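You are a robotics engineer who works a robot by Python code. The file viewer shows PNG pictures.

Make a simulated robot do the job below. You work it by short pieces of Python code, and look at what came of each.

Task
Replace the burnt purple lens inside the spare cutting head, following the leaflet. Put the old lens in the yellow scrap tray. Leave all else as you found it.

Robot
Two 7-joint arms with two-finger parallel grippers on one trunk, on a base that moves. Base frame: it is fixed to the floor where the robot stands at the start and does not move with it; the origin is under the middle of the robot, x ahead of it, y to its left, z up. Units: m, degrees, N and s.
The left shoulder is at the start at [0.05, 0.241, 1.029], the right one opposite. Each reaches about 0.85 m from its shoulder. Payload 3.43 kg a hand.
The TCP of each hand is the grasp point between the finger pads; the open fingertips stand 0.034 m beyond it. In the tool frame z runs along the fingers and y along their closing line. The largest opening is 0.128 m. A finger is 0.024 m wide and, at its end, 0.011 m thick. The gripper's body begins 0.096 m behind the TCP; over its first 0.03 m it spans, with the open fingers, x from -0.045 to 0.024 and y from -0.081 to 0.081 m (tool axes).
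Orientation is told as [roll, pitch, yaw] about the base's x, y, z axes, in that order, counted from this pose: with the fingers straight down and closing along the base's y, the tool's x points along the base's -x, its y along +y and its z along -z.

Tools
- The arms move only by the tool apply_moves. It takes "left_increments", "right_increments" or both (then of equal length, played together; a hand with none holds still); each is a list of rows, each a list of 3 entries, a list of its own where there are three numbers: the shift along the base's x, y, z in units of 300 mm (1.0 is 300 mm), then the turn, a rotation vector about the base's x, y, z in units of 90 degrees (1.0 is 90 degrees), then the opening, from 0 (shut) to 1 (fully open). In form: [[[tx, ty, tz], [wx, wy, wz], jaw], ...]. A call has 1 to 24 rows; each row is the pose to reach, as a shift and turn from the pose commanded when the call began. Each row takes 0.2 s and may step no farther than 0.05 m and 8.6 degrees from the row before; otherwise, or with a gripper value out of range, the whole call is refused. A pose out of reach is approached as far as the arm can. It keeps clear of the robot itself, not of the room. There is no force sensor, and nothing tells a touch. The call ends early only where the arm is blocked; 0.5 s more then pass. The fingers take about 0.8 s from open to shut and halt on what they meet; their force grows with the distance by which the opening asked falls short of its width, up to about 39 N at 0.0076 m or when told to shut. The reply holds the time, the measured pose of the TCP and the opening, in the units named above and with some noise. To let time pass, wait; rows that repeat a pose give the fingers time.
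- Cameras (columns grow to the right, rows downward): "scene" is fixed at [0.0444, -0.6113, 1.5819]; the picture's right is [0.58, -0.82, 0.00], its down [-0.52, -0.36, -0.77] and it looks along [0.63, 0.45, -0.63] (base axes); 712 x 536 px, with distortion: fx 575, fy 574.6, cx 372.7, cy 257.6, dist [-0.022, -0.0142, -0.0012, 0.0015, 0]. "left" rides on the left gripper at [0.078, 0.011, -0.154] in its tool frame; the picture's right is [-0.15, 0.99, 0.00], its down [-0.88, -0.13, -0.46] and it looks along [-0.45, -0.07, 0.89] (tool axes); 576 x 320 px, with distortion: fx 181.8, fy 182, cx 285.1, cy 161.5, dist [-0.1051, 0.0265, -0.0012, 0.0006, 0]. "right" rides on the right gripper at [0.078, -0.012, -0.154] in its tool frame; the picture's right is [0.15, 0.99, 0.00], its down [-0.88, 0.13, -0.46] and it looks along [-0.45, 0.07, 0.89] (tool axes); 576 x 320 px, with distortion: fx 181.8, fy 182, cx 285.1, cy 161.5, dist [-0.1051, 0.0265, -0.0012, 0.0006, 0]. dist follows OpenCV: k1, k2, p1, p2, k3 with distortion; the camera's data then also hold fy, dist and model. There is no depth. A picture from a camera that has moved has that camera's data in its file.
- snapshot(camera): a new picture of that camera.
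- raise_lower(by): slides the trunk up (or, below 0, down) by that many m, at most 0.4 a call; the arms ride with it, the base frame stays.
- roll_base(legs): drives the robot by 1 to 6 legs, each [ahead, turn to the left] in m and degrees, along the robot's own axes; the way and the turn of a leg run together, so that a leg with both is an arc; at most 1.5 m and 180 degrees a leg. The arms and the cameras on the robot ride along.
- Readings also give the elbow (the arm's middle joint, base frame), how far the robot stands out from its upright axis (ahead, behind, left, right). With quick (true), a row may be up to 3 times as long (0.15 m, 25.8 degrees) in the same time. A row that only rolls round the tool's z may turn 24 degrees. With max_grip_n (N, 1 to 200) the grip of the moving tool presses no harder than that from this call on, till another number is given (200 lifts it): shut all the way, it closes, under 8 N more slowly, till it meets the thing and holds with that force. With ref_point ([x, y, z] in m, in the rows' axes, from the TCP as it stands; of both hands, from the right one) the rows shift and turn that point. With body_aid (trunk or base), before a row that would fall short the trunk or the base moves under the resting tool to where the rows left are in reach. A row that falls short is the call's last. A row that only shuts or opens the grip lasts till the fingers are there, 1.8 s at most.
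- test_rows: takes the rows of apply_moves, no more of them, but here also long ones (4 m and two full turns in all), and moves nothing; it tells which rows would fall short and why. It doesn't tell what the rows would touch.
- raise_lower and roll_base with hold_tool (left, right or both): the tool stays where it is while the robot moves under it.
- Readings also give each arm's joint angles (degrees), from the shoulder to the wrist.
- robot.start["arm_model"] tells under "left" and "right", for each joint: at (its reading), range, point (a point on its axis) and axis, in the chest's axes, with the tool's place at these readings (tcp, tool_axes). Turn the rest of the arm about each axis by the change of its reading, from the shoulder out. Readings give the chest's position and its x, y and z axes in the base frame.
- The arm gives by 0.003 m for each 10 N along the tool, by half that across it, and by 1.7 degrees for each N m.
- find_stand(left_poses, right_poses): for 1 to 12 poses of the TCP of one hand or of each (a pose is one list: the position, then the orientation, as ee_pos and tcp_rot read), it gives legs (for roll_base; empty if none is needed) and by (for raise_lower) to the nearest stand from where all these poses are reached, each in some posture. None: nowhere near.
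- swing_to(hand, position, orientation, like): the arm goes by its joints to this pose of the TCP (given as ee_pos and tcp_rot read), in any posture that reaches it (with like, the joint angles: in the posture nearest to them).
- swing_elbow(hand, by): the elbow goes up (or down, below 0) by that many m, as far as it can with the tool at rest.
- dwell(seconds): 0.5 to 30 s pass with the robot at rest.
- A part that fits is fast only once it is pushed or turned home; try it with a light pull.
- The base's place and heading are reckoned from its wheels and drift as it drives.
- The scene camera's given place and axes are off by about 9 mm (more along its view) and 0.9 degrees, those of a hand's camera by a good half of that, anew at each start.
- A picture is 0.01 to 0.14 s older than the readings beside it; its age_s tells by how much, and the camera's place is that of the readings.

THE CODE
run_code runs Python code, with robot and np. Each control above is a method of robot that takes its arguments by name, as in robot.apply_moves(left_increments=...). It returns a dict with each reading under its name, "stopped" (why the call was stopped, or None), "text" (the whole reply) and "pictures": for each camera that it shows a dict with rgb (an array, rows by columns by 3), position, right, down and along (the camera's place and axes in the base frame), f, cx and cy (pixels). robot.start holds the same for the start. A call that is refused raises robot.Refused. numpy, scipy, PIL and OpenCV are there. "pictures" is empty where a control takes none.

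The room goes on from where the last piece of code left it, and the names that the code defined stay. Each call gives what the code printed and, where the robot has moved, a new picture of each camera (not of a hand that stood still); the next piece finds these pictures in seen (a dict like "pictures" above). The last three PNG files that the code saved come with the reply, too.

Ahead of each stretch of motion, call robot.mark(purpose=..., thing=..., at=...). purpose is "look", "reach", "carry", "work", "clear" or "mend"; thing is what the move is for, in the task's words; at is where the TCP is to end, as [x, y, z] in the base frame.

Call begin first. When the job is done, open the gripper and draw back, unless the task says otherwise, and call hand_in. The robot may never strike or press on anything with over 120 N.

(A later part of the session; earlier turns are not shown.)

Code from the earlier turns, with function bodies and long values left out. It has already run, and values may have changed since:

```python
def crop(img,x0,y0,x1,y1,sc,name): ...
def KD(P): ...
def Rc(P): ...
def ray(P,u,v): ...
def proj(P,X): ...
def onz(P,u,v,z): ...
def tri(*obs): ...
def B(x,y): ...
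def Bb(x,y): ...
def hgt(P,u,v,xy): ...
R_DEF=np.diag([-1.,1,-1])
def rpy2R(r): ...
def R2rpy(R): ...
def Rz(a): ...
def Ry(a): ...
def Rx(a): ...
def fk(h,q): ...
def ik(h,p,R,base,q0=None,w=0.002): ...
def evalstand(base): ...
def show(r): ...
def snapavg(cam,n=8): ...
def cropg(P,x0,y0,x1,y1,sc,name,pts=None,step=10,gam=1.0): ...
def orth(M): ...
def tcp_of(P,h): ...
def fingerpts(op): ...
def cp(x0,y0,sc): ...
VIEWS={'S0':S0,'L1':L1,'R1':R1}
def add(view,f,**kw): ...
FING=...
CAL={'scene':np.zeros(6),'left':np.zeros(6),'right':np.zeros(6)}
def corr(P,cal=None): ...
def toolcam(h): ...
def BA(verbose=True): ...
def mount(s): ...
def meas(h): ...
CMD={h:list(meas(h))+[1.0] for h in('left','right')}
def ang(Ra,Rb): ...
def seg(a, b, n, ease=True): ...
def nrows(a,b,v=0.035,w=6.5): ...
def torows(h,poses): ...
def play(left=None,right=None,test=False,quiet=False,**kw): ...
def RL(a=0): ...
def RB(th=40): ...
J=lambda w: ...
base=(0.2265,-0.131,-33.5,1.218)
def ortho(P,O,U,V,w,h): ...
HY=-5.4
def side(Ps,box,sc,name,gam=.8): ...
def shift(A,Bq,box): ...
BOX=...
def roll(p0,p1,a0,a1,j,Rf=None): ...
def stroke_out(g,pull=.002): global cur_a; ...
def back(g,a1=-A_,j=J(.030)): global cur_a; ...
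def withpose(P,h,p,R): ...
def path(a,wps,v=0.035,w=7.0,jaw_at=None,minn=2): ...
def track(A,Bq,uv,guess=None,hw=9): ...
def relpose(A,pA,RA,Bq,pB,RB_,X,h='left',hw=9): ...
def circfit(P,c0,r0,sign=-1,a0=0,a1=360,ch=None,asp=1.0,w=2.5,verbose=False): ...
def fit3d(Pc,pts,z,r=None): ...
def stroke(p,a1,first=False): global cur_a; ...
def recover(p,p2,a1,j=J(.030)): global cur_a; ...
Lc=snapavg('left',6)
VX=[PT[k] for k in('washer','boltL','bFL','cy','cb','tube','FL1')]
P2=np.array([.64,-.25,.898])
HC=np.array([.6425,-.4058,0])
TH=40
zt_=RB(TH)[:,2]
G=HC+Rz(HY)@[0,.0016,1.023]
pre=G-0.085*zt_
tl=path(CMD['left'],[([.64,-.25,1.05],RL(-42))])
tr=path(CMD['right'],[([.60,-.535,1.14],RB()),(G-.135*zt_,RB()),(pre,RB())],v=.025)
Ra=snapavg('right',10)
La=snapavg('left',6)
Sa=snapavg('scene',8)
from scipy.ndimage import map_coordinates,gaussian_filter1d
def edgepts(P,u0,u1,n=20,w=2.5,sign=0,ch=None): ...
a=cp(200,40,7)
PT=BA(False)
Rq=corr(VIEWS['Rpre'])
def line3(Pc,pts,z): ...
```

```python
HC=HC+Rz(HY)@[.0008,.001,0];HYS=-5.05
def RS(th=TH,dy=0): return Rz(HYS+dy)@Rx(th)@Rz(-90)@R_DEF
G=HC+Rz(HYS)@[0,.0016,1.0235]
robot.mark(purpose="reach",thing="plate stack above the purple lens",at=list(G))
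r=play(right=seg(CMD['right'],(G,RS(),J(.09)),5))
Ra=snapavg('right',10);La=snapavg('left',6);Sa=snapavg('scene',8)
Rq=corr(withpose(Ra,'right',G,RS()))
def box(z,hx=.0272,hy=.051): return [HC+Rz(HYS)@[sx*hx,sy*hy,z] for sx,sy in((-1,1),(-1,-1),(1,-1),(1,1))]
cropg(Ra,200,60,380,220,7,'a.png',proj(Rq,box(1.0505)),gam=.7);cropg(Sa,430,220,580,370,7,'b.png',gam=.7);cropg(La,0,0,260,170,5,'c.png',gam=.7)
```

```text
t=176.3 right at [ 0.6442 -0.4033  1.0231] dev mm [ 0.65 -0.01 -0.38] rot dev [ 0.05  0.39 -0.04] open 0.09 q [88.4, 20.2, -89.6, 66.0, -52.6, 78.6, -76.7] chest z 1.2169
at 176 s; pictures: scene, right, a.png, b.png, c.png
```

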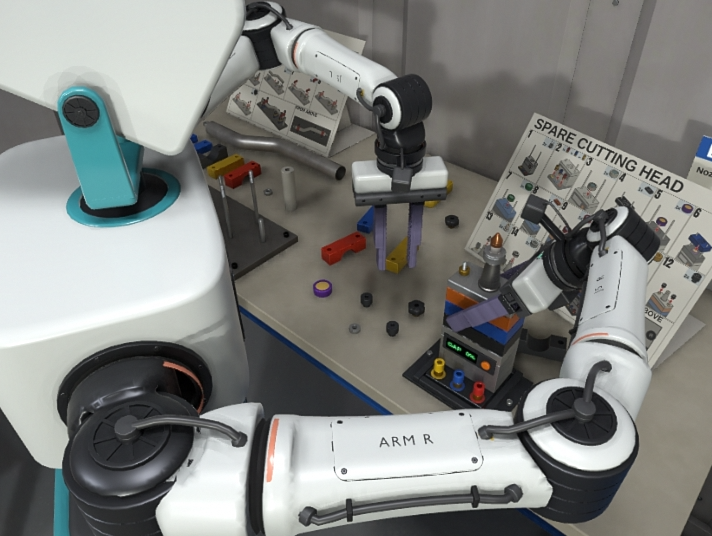

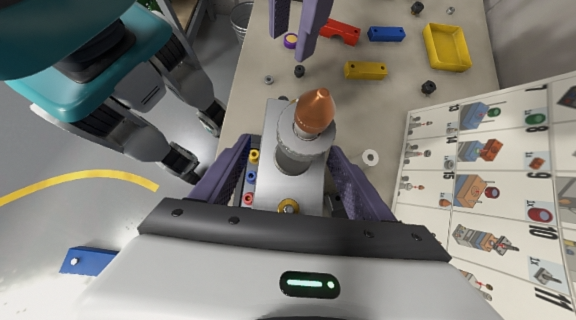

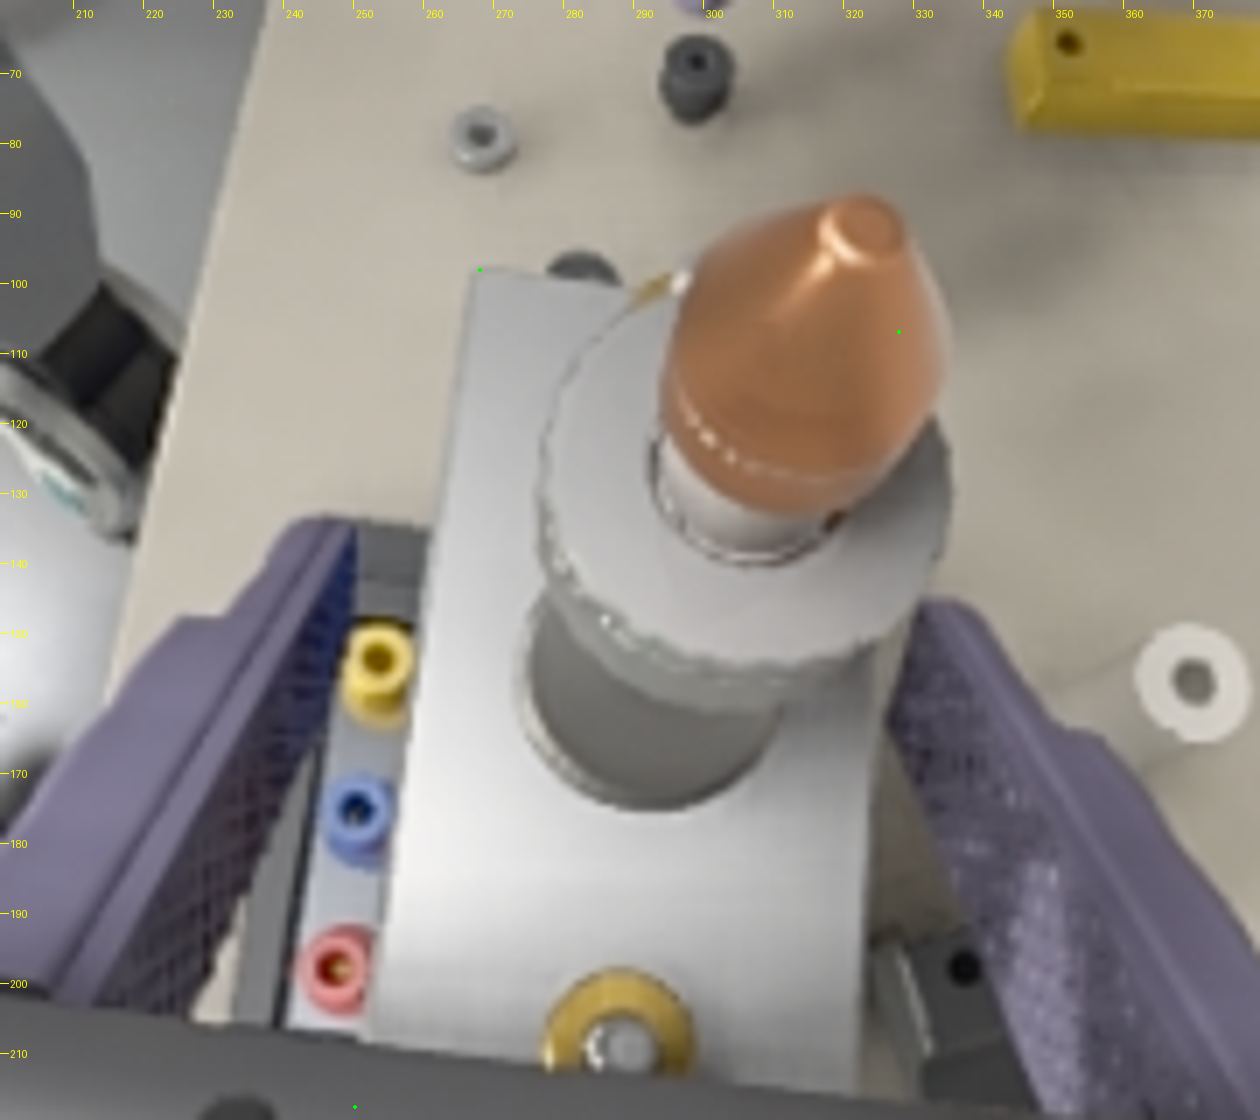

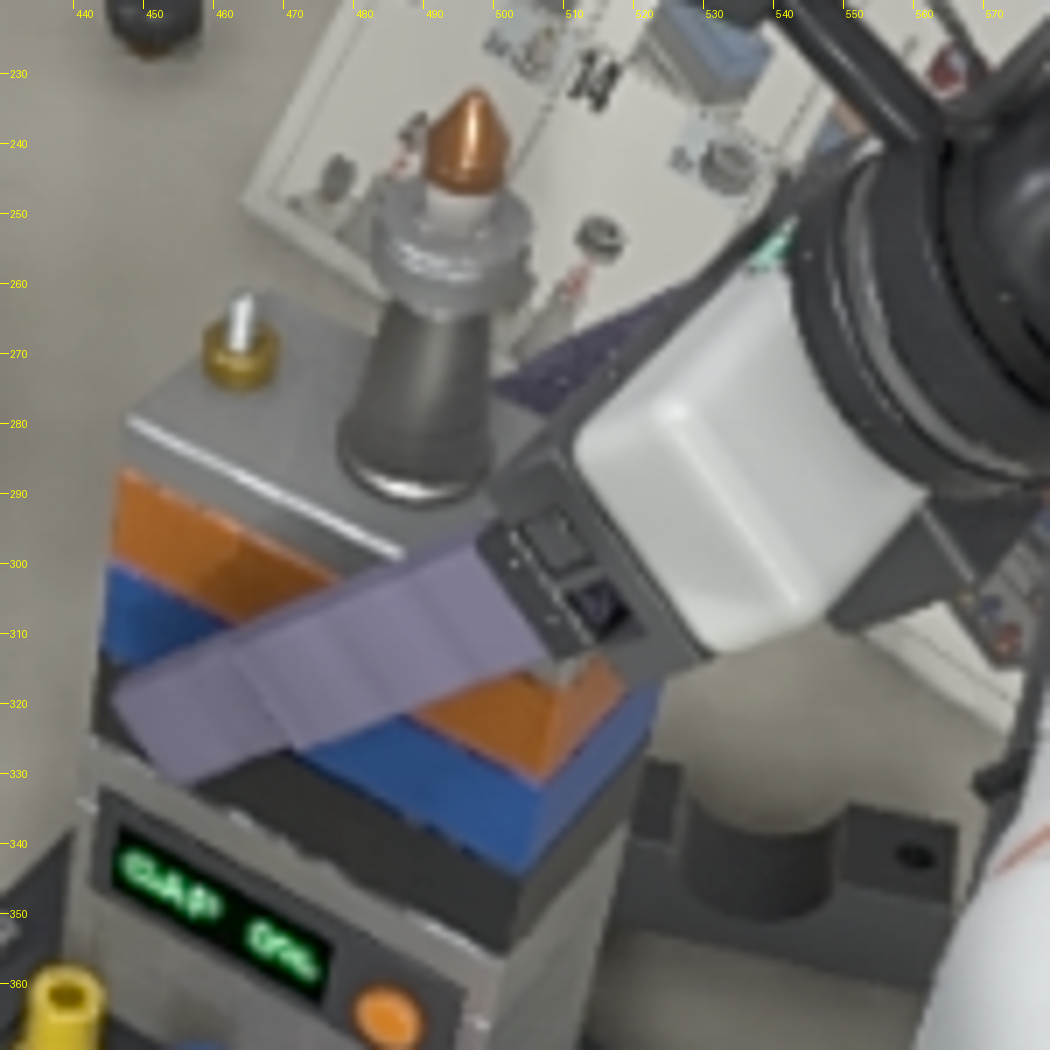

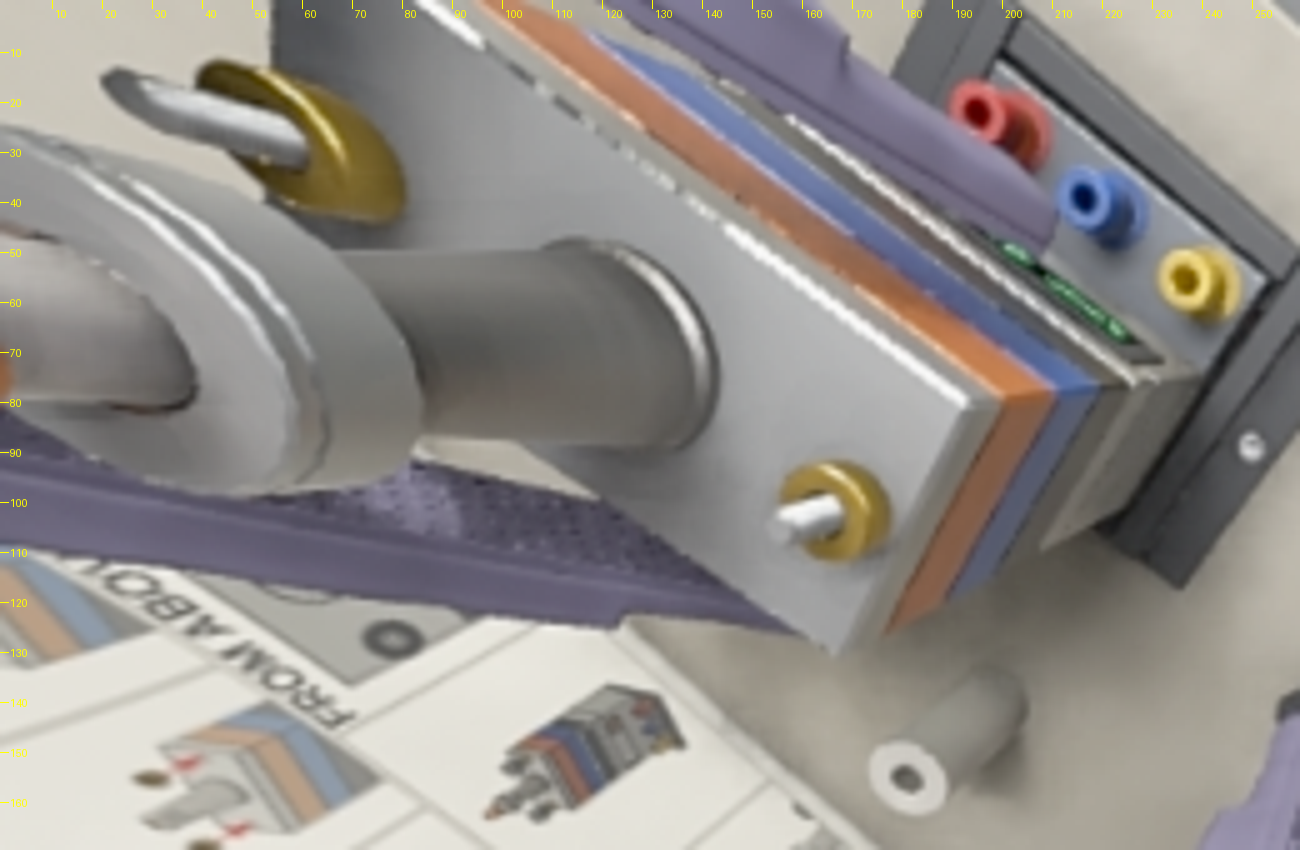

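```python
Rg0=Ra;Lg0=La;Sg0=Sa
a=cp(200,60,7)
for nm,p0,p1 in(('front',a(470,290),a(372,1000)),('back',a(880,720),a(857,1070)),('left',a(480,268),a(540,275))):
    X=np.array([onz(Rq,u,v,1.0505) for u,v in edgepts(Ra,p0,p1,30)]);Xh=(X-HC)@Rz(HYS)
    if nm!='left':
        k=np.polyfit(Xh[:,1],Xh[:,0],1);print(nm,'mean x',Xh[:,0].mean(),'at y',Xh[:,1].mean(),'x at centre',k[1],'yaw',-np.degrees(k[0]))
    else: print(nm,Xh[:,1].mean())
print('rod',(onz(Rq,*a(630,1047),1.072)-HC)@Rz(HYS),'tip',(onz(Rq,*a(866,226),1.1425)-HC)@Rz(HYS))
# finger edges in the tool frame
T=corr(toolcam('right'))
for nm,p0,p1,y in(('L pad near edge',a(345,545),a(110,980),-.045),('R pad near edge',a(935,615),a(1230,1090),.045)):
    out=[]
    for u,v in edgepts(Ra,p0,p1,8):
        o,d=ray(T,u,v);out.append(o+d*(y-o[1])/d[1])
    print(nm,np.array(out)[[0,-1]])
for nm,p0,p1,y in(('L pad far edge',a(335,700),a(200,990),-.045),('R pad far edge',a(895,745),a(1035,1080),.045)):
    out=[]
    for u,v in edgepts(Ra,p0,p1,8):
        o,d=ray(T,u,v);out.append(o+d*(-.012-o[0])/d[0])
    print(nm,np.array(out)[:,1:].T)
```

```text
front mean x -0.027299930262347696 at y 0.0023384398877357177 x at centre -0.027274100647158916 yaw 0.6328697797729443
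back mean x 0.027226851567825464 at y -0.02117467361247447 x at centre 0.027040445645541384 yaw 0.5043890082362048
left 0.051799893688346324
rod [-0.0005 -0.0406  1.072 ] tip [-0.0011 -0.0002  1.1425]
L pad near edge [[ 0.0098 -0.045   0.0274]
 [ 0.0105 -0.045  -0.0768]]
R pad near edge [[ 0.012   0.045   0.0235]
 [ 0.0167  0.045  -0.0823]]
L pad far edge [[-0.0439 -0.0417 -0.0443 -0.0442 -0.0443 -0.0446 -0.0444 -0.0444]
 [ 0.0181  0.0033 -0.0072 -0.018  -0.0276 -0.0362 -0.0442 -0.0514]]
R pad far edge [[ 0.0464  0.0459  0.0477  0.0459  0.0464  0.0465  0.0465  0.0463]
 [ 0.0271  0.0113 -0.0008 -0.0142 -0.0246 -0.0342 -0.043  -0.0511]]
at 176 s; pictures: none, as the robot has not moved
```

```python
G=G+Rz(HYS)@[-.0006,0,0];RG=Ry(-.25)@RS(dy=.25)
r=play(right=[(G,RG,J(.062)),(G,RG,J(.062))],quiet=True)
Rg1=snapavg('right',8)
r=play(right=[(G,RG,0.0)],max_grip_n=200)
Rg=snapavg('right',10);Lg=snapavg('left',8);Sg=snapavg('scene',10)
print({k:tuple(map(float,shift(Sg0,Sg,bx)[0])) for k,bx in BOX.items() if k in('nozzle','disp','cy')},'rodL',shift(Sg0,Sg,(456,258,472,278))[0])
print('cam: plate',shift(Rg1,Rg,(274,195,302,211))[0],shift(Rg1,Rg,(260,92,277,110))[0],'table',shift(Rg1,Rg,(340,58,390,84))[0])
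side([Rg1,Rg],(225,80,355,220),5,'a.png',gam=.7);cropg(Sg,430,220,580,370,7,'b.png',gam=.7);cropg(Lg,0,0,260,170,5,'c.png',gam=.7)
```

```text
t=178.3 right at [ 0.6432 -0.4028  1.0235] dev mm [0.24 0.44 0.  ] rot dev [-0.1  -0.01  0.19] open 0.0558 q [88.4, 20.5, -89.4, 66.6, -52.8, 78.4, -77.2] chest z 1.2169
{'nozzle': (-0.02, -0.03), 'disp': (0.01, -0.02), 'cy': (-0.0, -0.0)} rodL [-0.02  0.03]
cam: plate [0.47 0.25] [0.31 0.07] table [0.39 0.02]
at 178 s; pictures: scene, right, a.png, b.png, c.png
```

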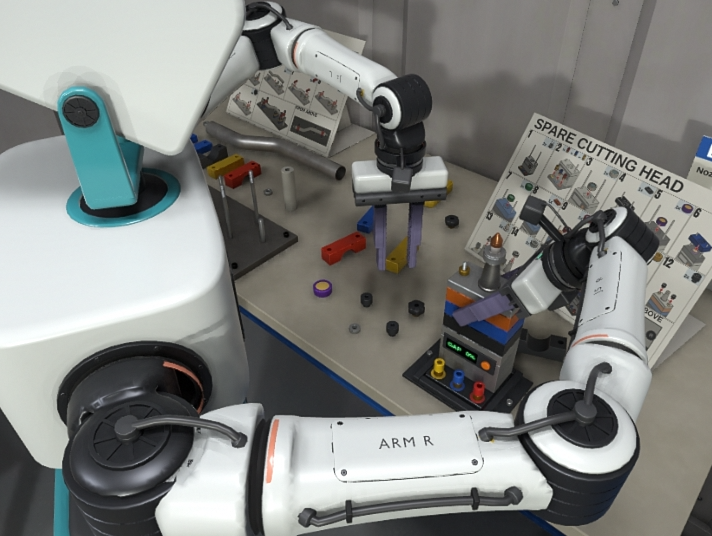

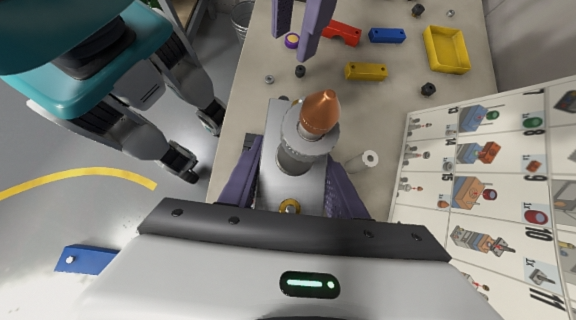

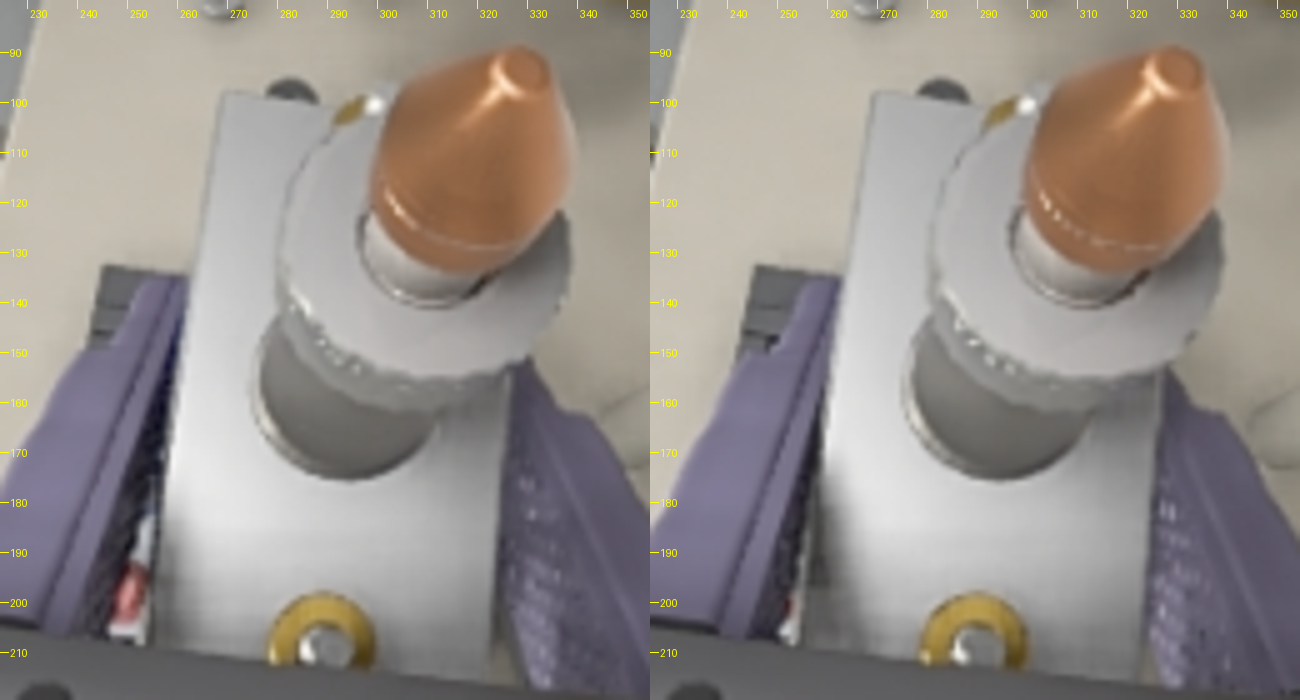

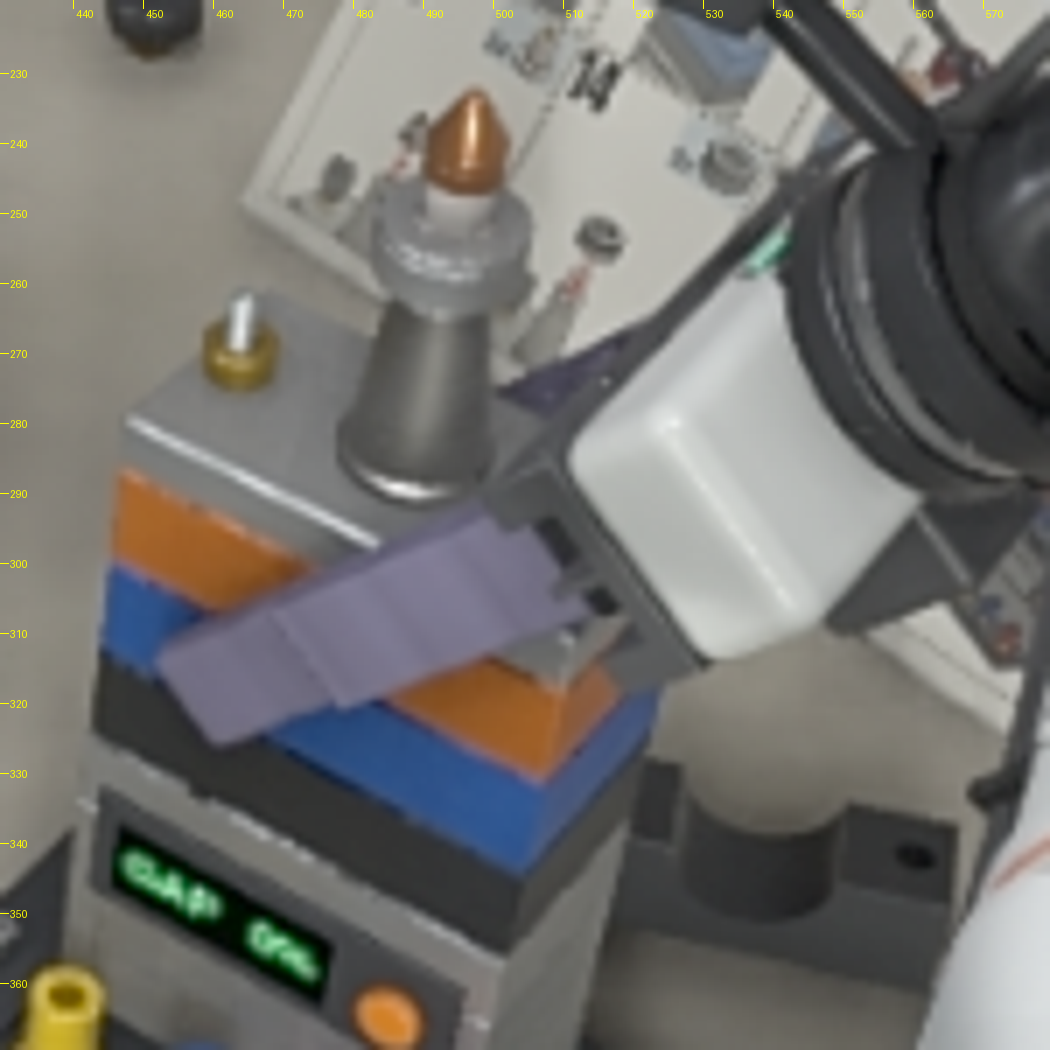

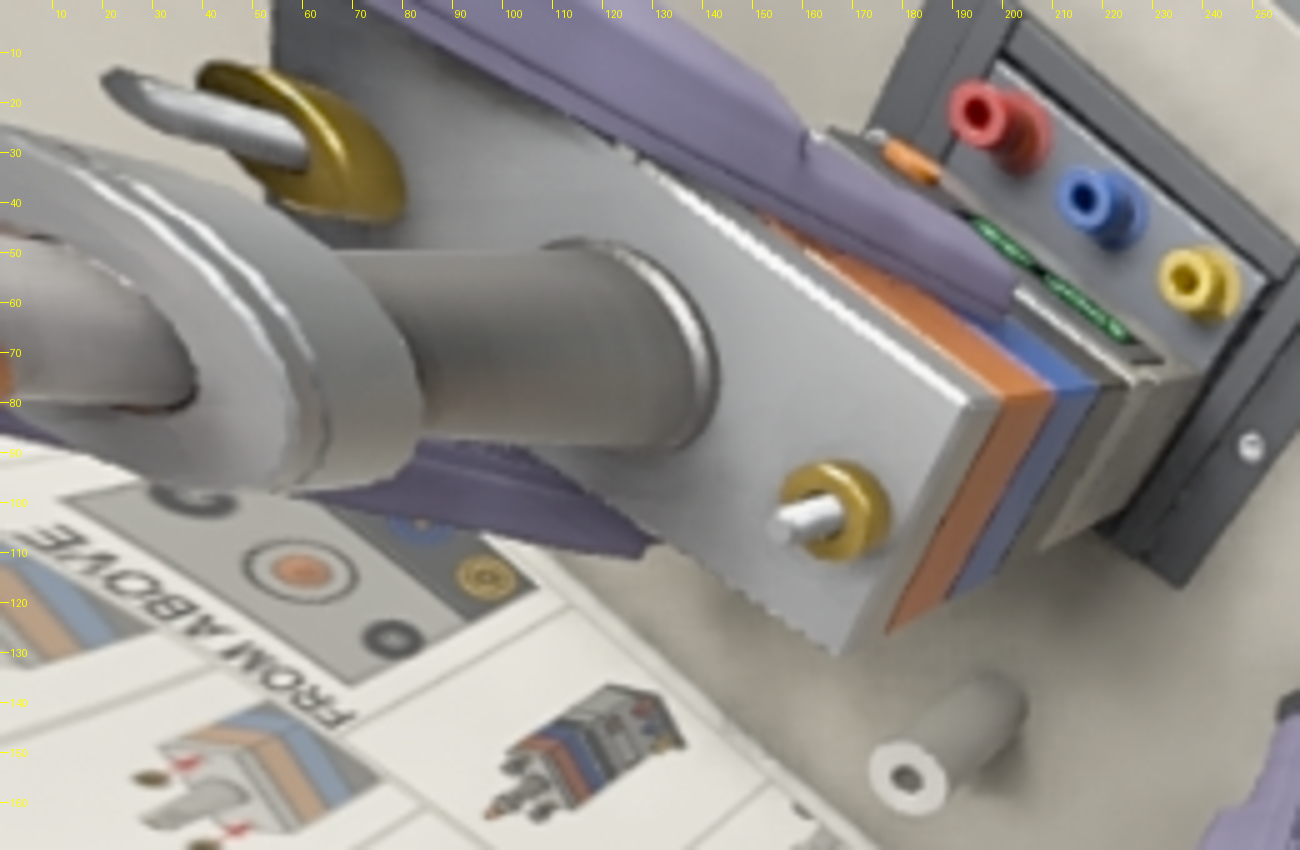

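```python
robot.mark(purpose="carry",thing="plate stack above the purple lens",at=list(G+[0,0,.10]))
r=play(right=seg(CMD['right'],(G+[0,0,.012],RG,0.0),3))
Rh=snapavg('right',10);Lh=snapavg('left',8);Sh=snapavg('scene',10)
print({k:tuple(map(float,shift(Sg,Sh,bx)[0])) for k,bx in BOX.items() if k in('disp','cy')})
print('cam: nozzle',shift(Rg,Rh,(305,88,335,135))[0],'washerR',shift(Rg,Rh,(274,195,302,204))[0])
RX=[PT[k] for k in('washer','yel1','yel2','blu1','blu2','red1','red2','lens','tube','knobC','washer2','yelB')]
print(relpose(Rg,G,RG,Rh,G+[0,0,.012],RG,RX,'right'))
side([Rg,Rh],(225,80,355,220),5,'a.png',gam=.7);cropg(Sh,430,210,580,370,7,'b.png',gam=.7);cropg(Lh,0,0,260,170,5,'c.png',gam=.7)
```

```text
t=179.4 right at [ 0.6424 -0.4026  1.0357] dev mm [-0.53  0.59  0.15] rot dev [-0.08  0.2   0.25] open 0.0558 q [89.4, 20.6, -88.9, 66.7, -52.5, 79.5, -76.4] chest z 1.2166
{'disp': (0.05, 0.06), 'cy': (0.09, 0.16)}
cam: nozzle [-0.17  0.03] washerR [-0.08 -0.25]
(array([-0.45, -0.36, -0.17]), array([-0.02,  0.12,  0.03]), 8, 0.22)
at 179 s; pictures: scene, right, a.png, b.png, c.png
```

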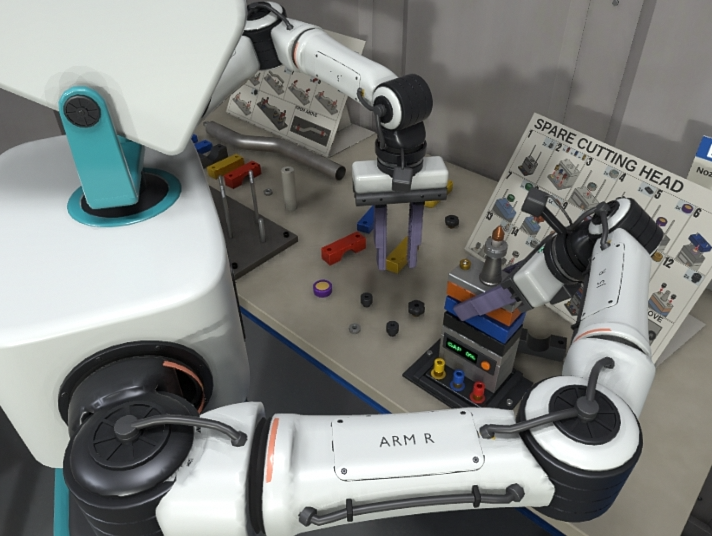

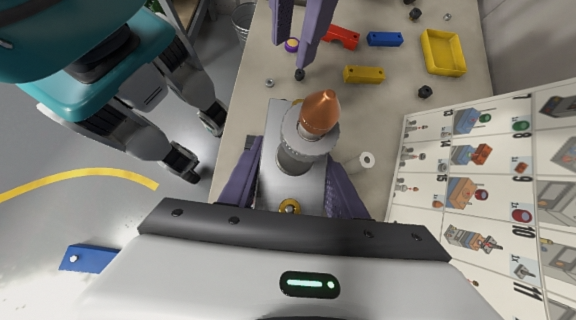

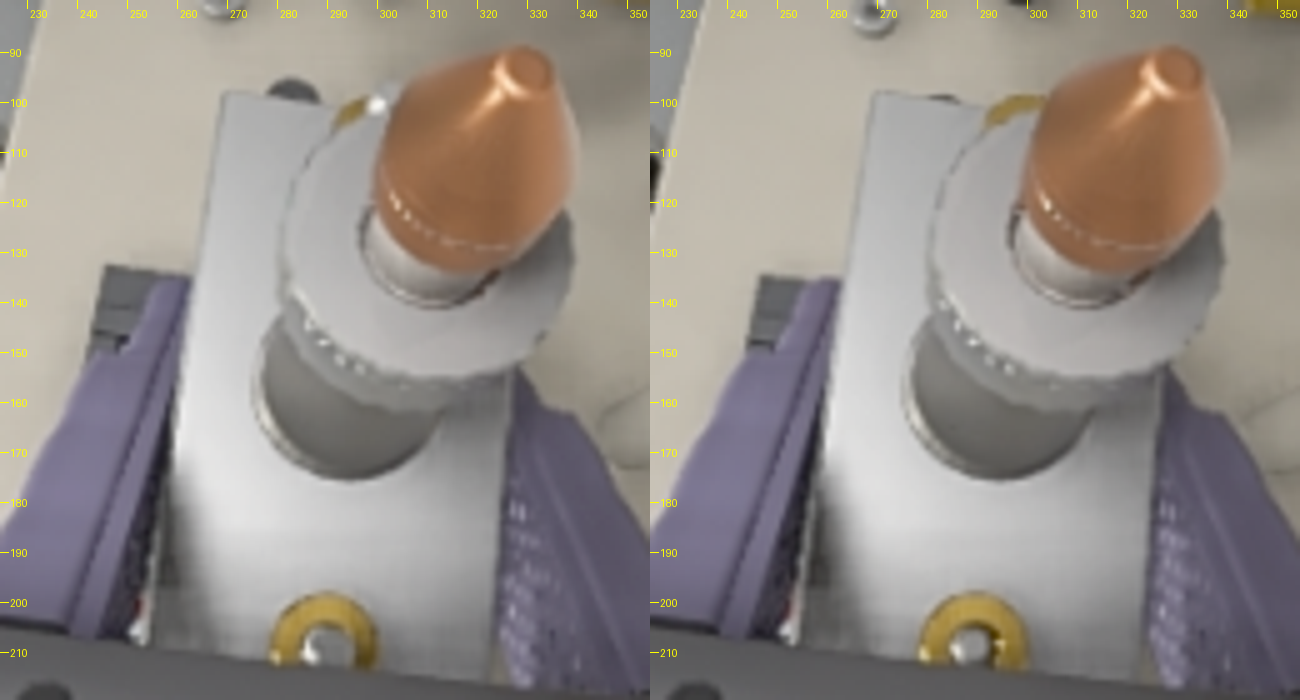

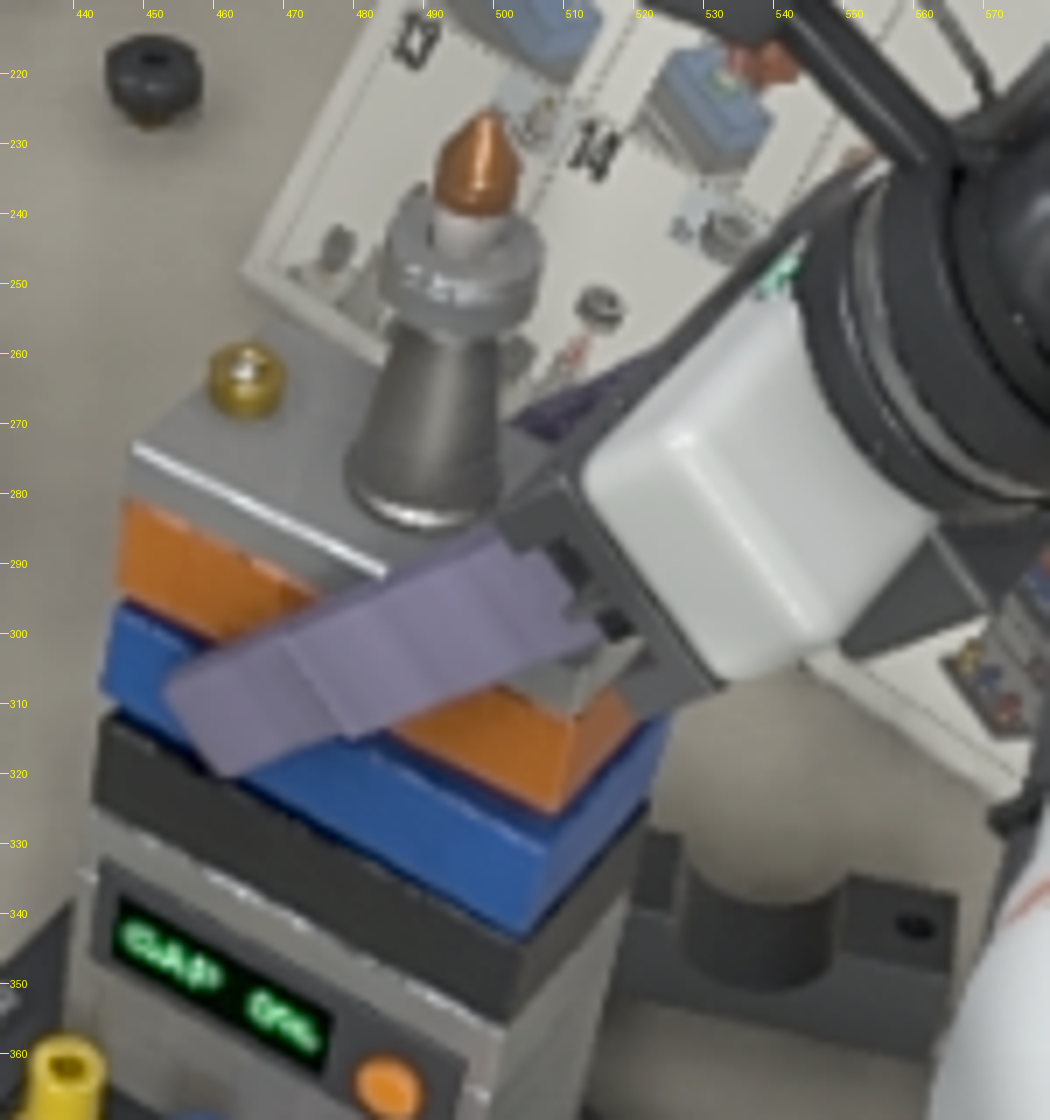

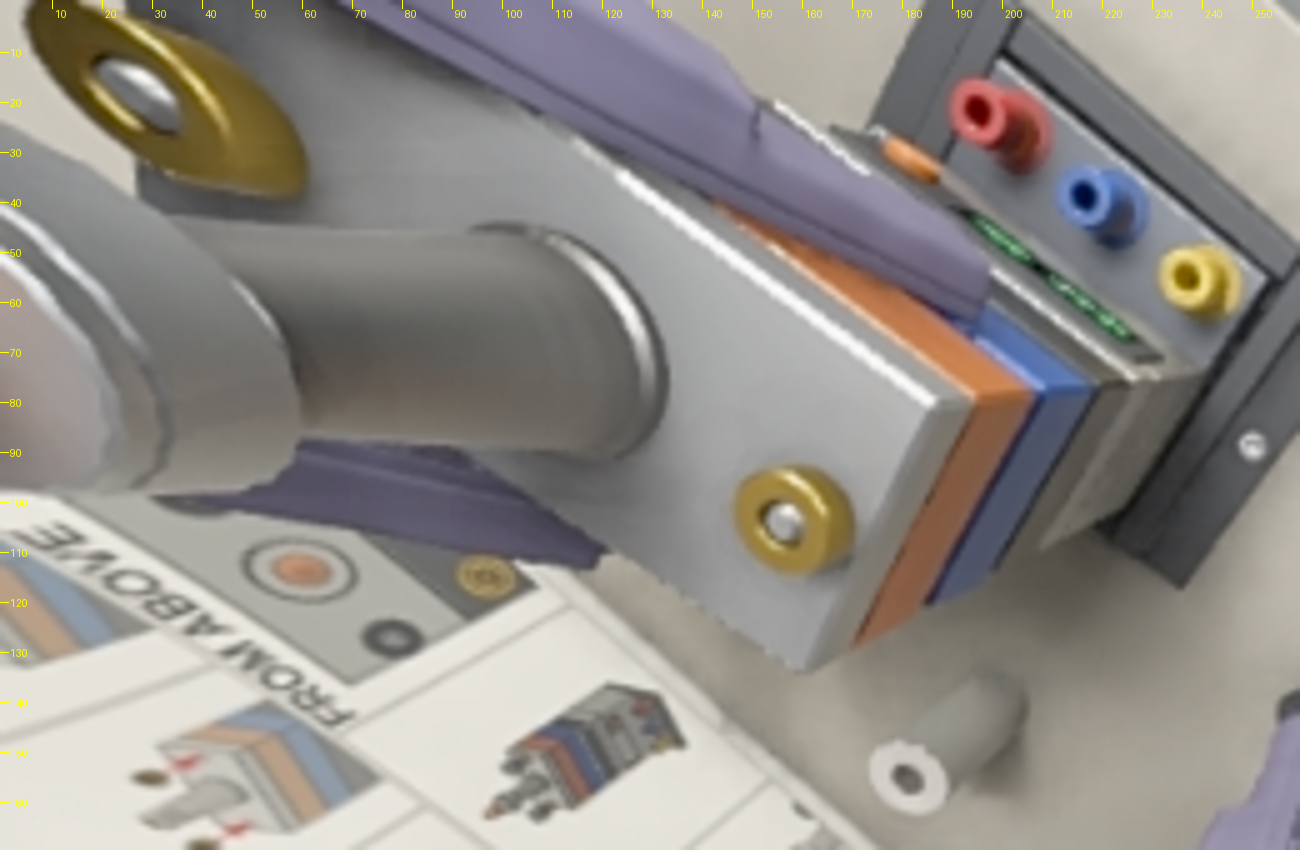

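```python
robot.mark(purpose="mend",thing="plate stack above the purple lens",at=list(G))
r=play(right=seg(CMD['right'],(G,RG,0.0),3))
Sa=snapavg('scene',8);La=snapavg('left',8)
side([Sg,Sa],(435,220,535,370),7,'b.png',gam=.7);cropg(La,0,0,260,170,5,'c.png',gam=.7)
qR=r['right_joint angles']
for th in(75,80,85):
    Rn=Ry(-.25)@RS(th,dy=.25);tip=np.array([G[0],G[1],0])+Rz(HYS+.25)@[0,.046,.9865+.003+.012*np.sin(np.radians(th))]
    Gn=tip-.034*Rn[:,2]
    for dz in(0,.10):
        q,e,pts=ik('right',Gn+[0,0,dz],Rn,base,q0=qR);print(th,dz,Gn,round(e,4),np.round(q),pts[3],pts[5])
```

```text
t=180.2 right at [ 0.6422 -0.4041  1.0306] dev mm [-0.7  -0.85  7.14] rot dev [0.01 0.06 0.24] open 0.0558 q [88.9, 20.5, -88.9, 66.3, -52.6, 79.2, -76.8] chest z 1.2179
75 0 [ 0.644  -0.3901  1.0099] 0.0 [ 71.  18. -79.  49. -32.  86. -98.] [ 0.3303 -0.5812  1.1213] [ 0.6246 -0.6173  1.0709]
75 0.1 [ 0.644  -0.3901  1.0099] 0.0 [ 79.  22. -77.  57. -29.  85. -87.] [ 0.3244 -0.6005  1.1661] [ 0.6246 -0.6173  1.1709]
80 0 [ 0.644  -0.3908  1.0072] 0.0 [  68.   16.  -78.   44.  -29.   89. -101.] [ 0.3343 -0.5723  1.1102] [ 0.6242 -0.6223  1.0481]
80 0.1 [ 0.644  -0.3908  1.0072] 0.0 [ 76.  21. -75.  55. -26.  86. -89.] [ 0.3247 -0.5968  1.152 ] [ 0.6243 -0.6223  1.1481]
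85 0 [ 0.6439 -0.3911  1.0044] 0.0 [  66.   14.  -77.   39.  -26.   93. -104.] [ 0.3401 -0.5612  1.1001] [ 0.6241 -0.6254  1.0249]
85 0.1 [ 0.6439 -0.3911  1.0044] 0.0 [ 73.  20. -74.  53. -24.  88. -91.] [ 0.3256 -0.5918  1.1383] [ 0.6241 -0.6254  1.1249]
at 180 s; pictures: scene, right, b.png, c.png
```

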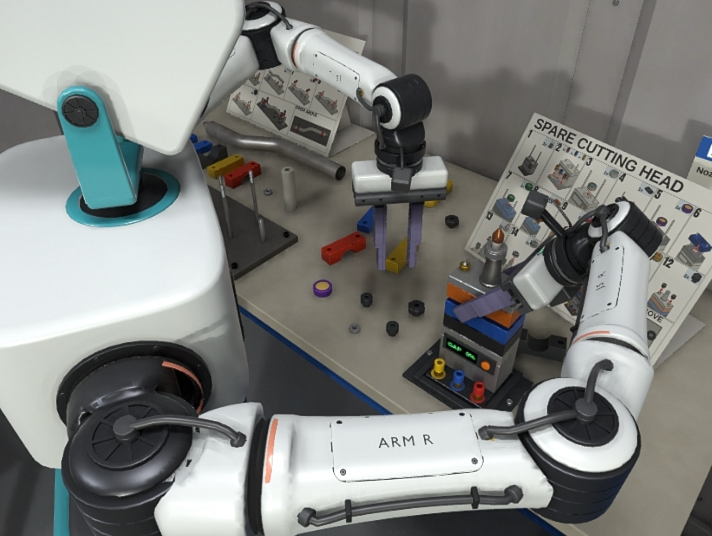

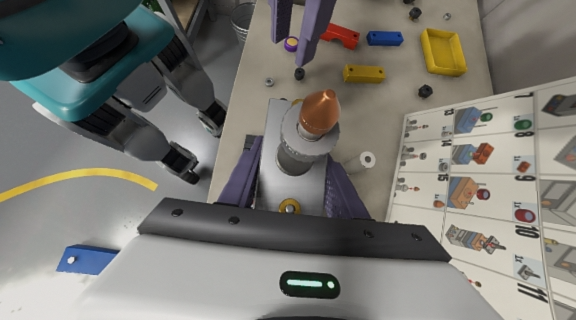

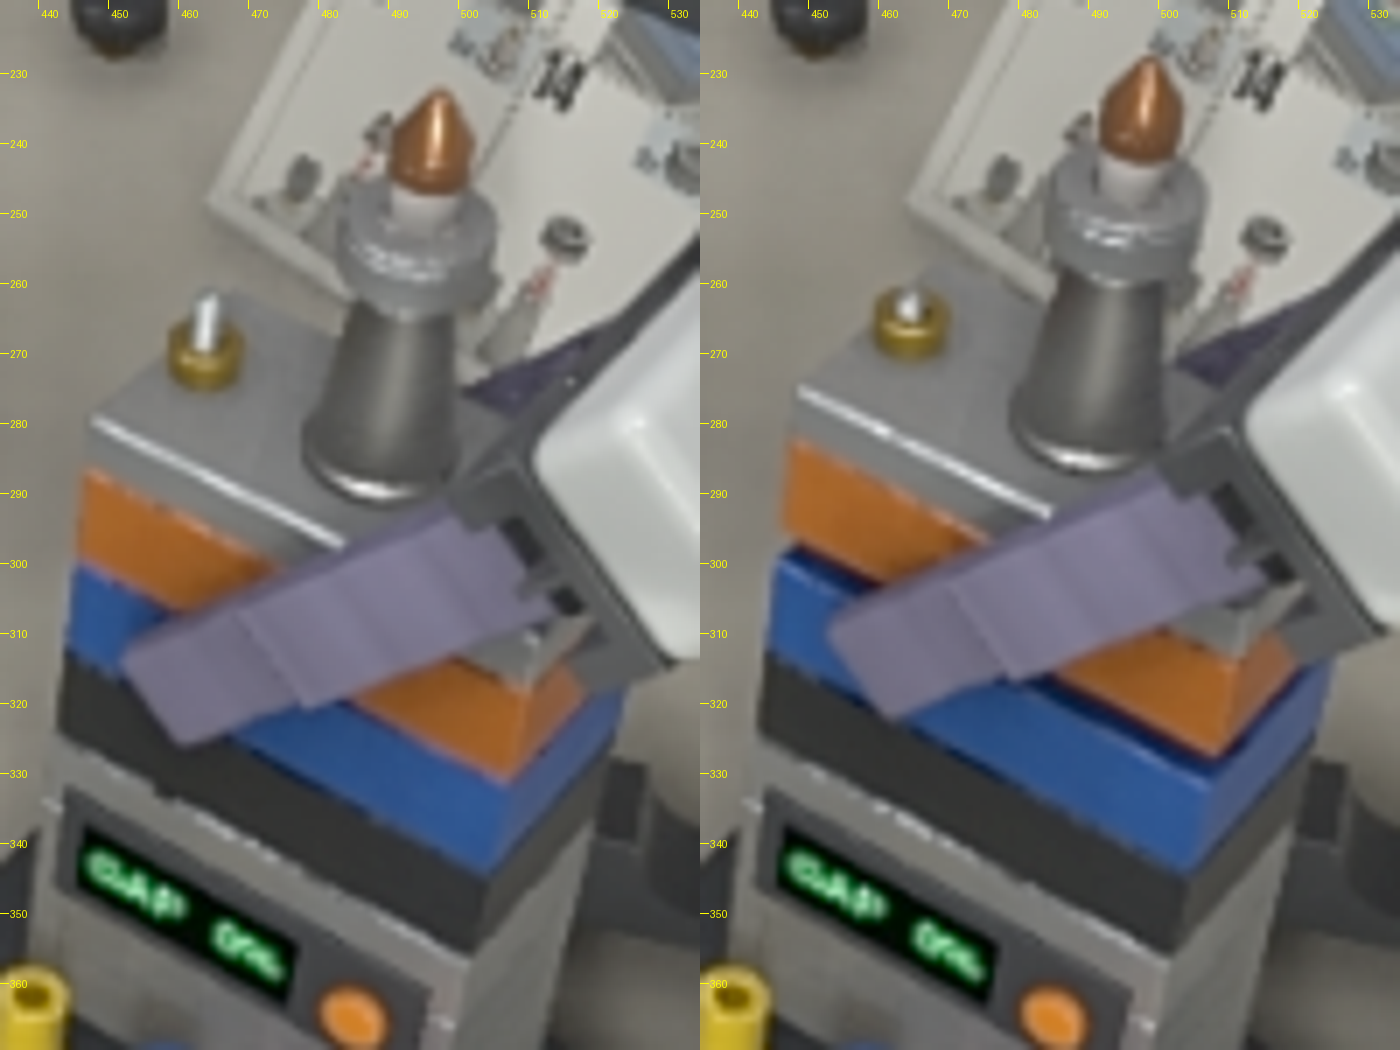

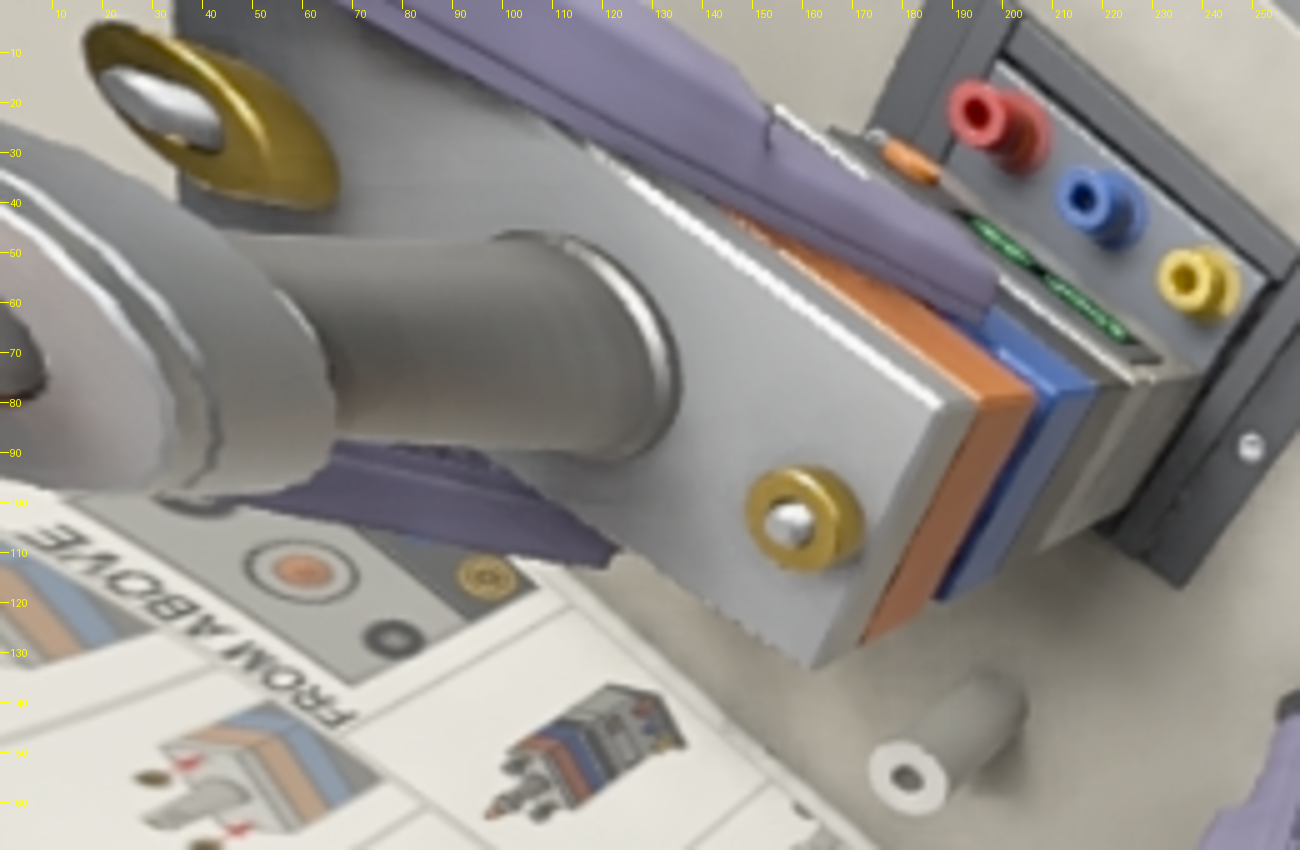

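```python
Rb1=snapavg('right',10);Sb1=Sa;Lb1=La
print('hand',relpose(Rg,G,RG,Rb1,G+[0,0,.0075],RG,RX,'right'))
print('stack in hand',shift(Rg,Rb1,(305,88,335,135))[0],shift(Rg,Rb1,(274,195,302,204))[0])
print('left cam: base',shift(Lg,Lb1,(228,45,255,95))[0],'blue corner',shift(Lg,Lb1,(211,72,232,92))[0])
print('scene: disp',shift(Sg,Sb1,BOX['disp'])[0],'blue FL',shift(Sg,Sb1,(440,305,450,318))[0],'blue FR',shift(Sg,Sb1,(495,335,515,350))[0])
side([Lg,Lb1],(170,50,240,135),10,'a.png',gam=.6);side([Sg,Sh,Sb1],(480,300,530,360),9,'b.png',gam=.5);side([Sg,Sh,Sb1],(436,275,470,330),12,'c.png',gam=.5)
```

```text
hand (array([-0.07, -0.44,  0.66]), array([ 0.22,  0.05, -0.1 ]), 9, 0.11)
stack in hand [-0.31 -0.  ] [-0.06 -0.32]
left cam: base [-0.1  -0.03] blue corner [-0.19 -0.08]
scene: disp [0.08 0.07] blue FL [0.09 0.18] blue FR [0.02 0.01]
at 180 s; pictures: a.png, b.png, c.png
```

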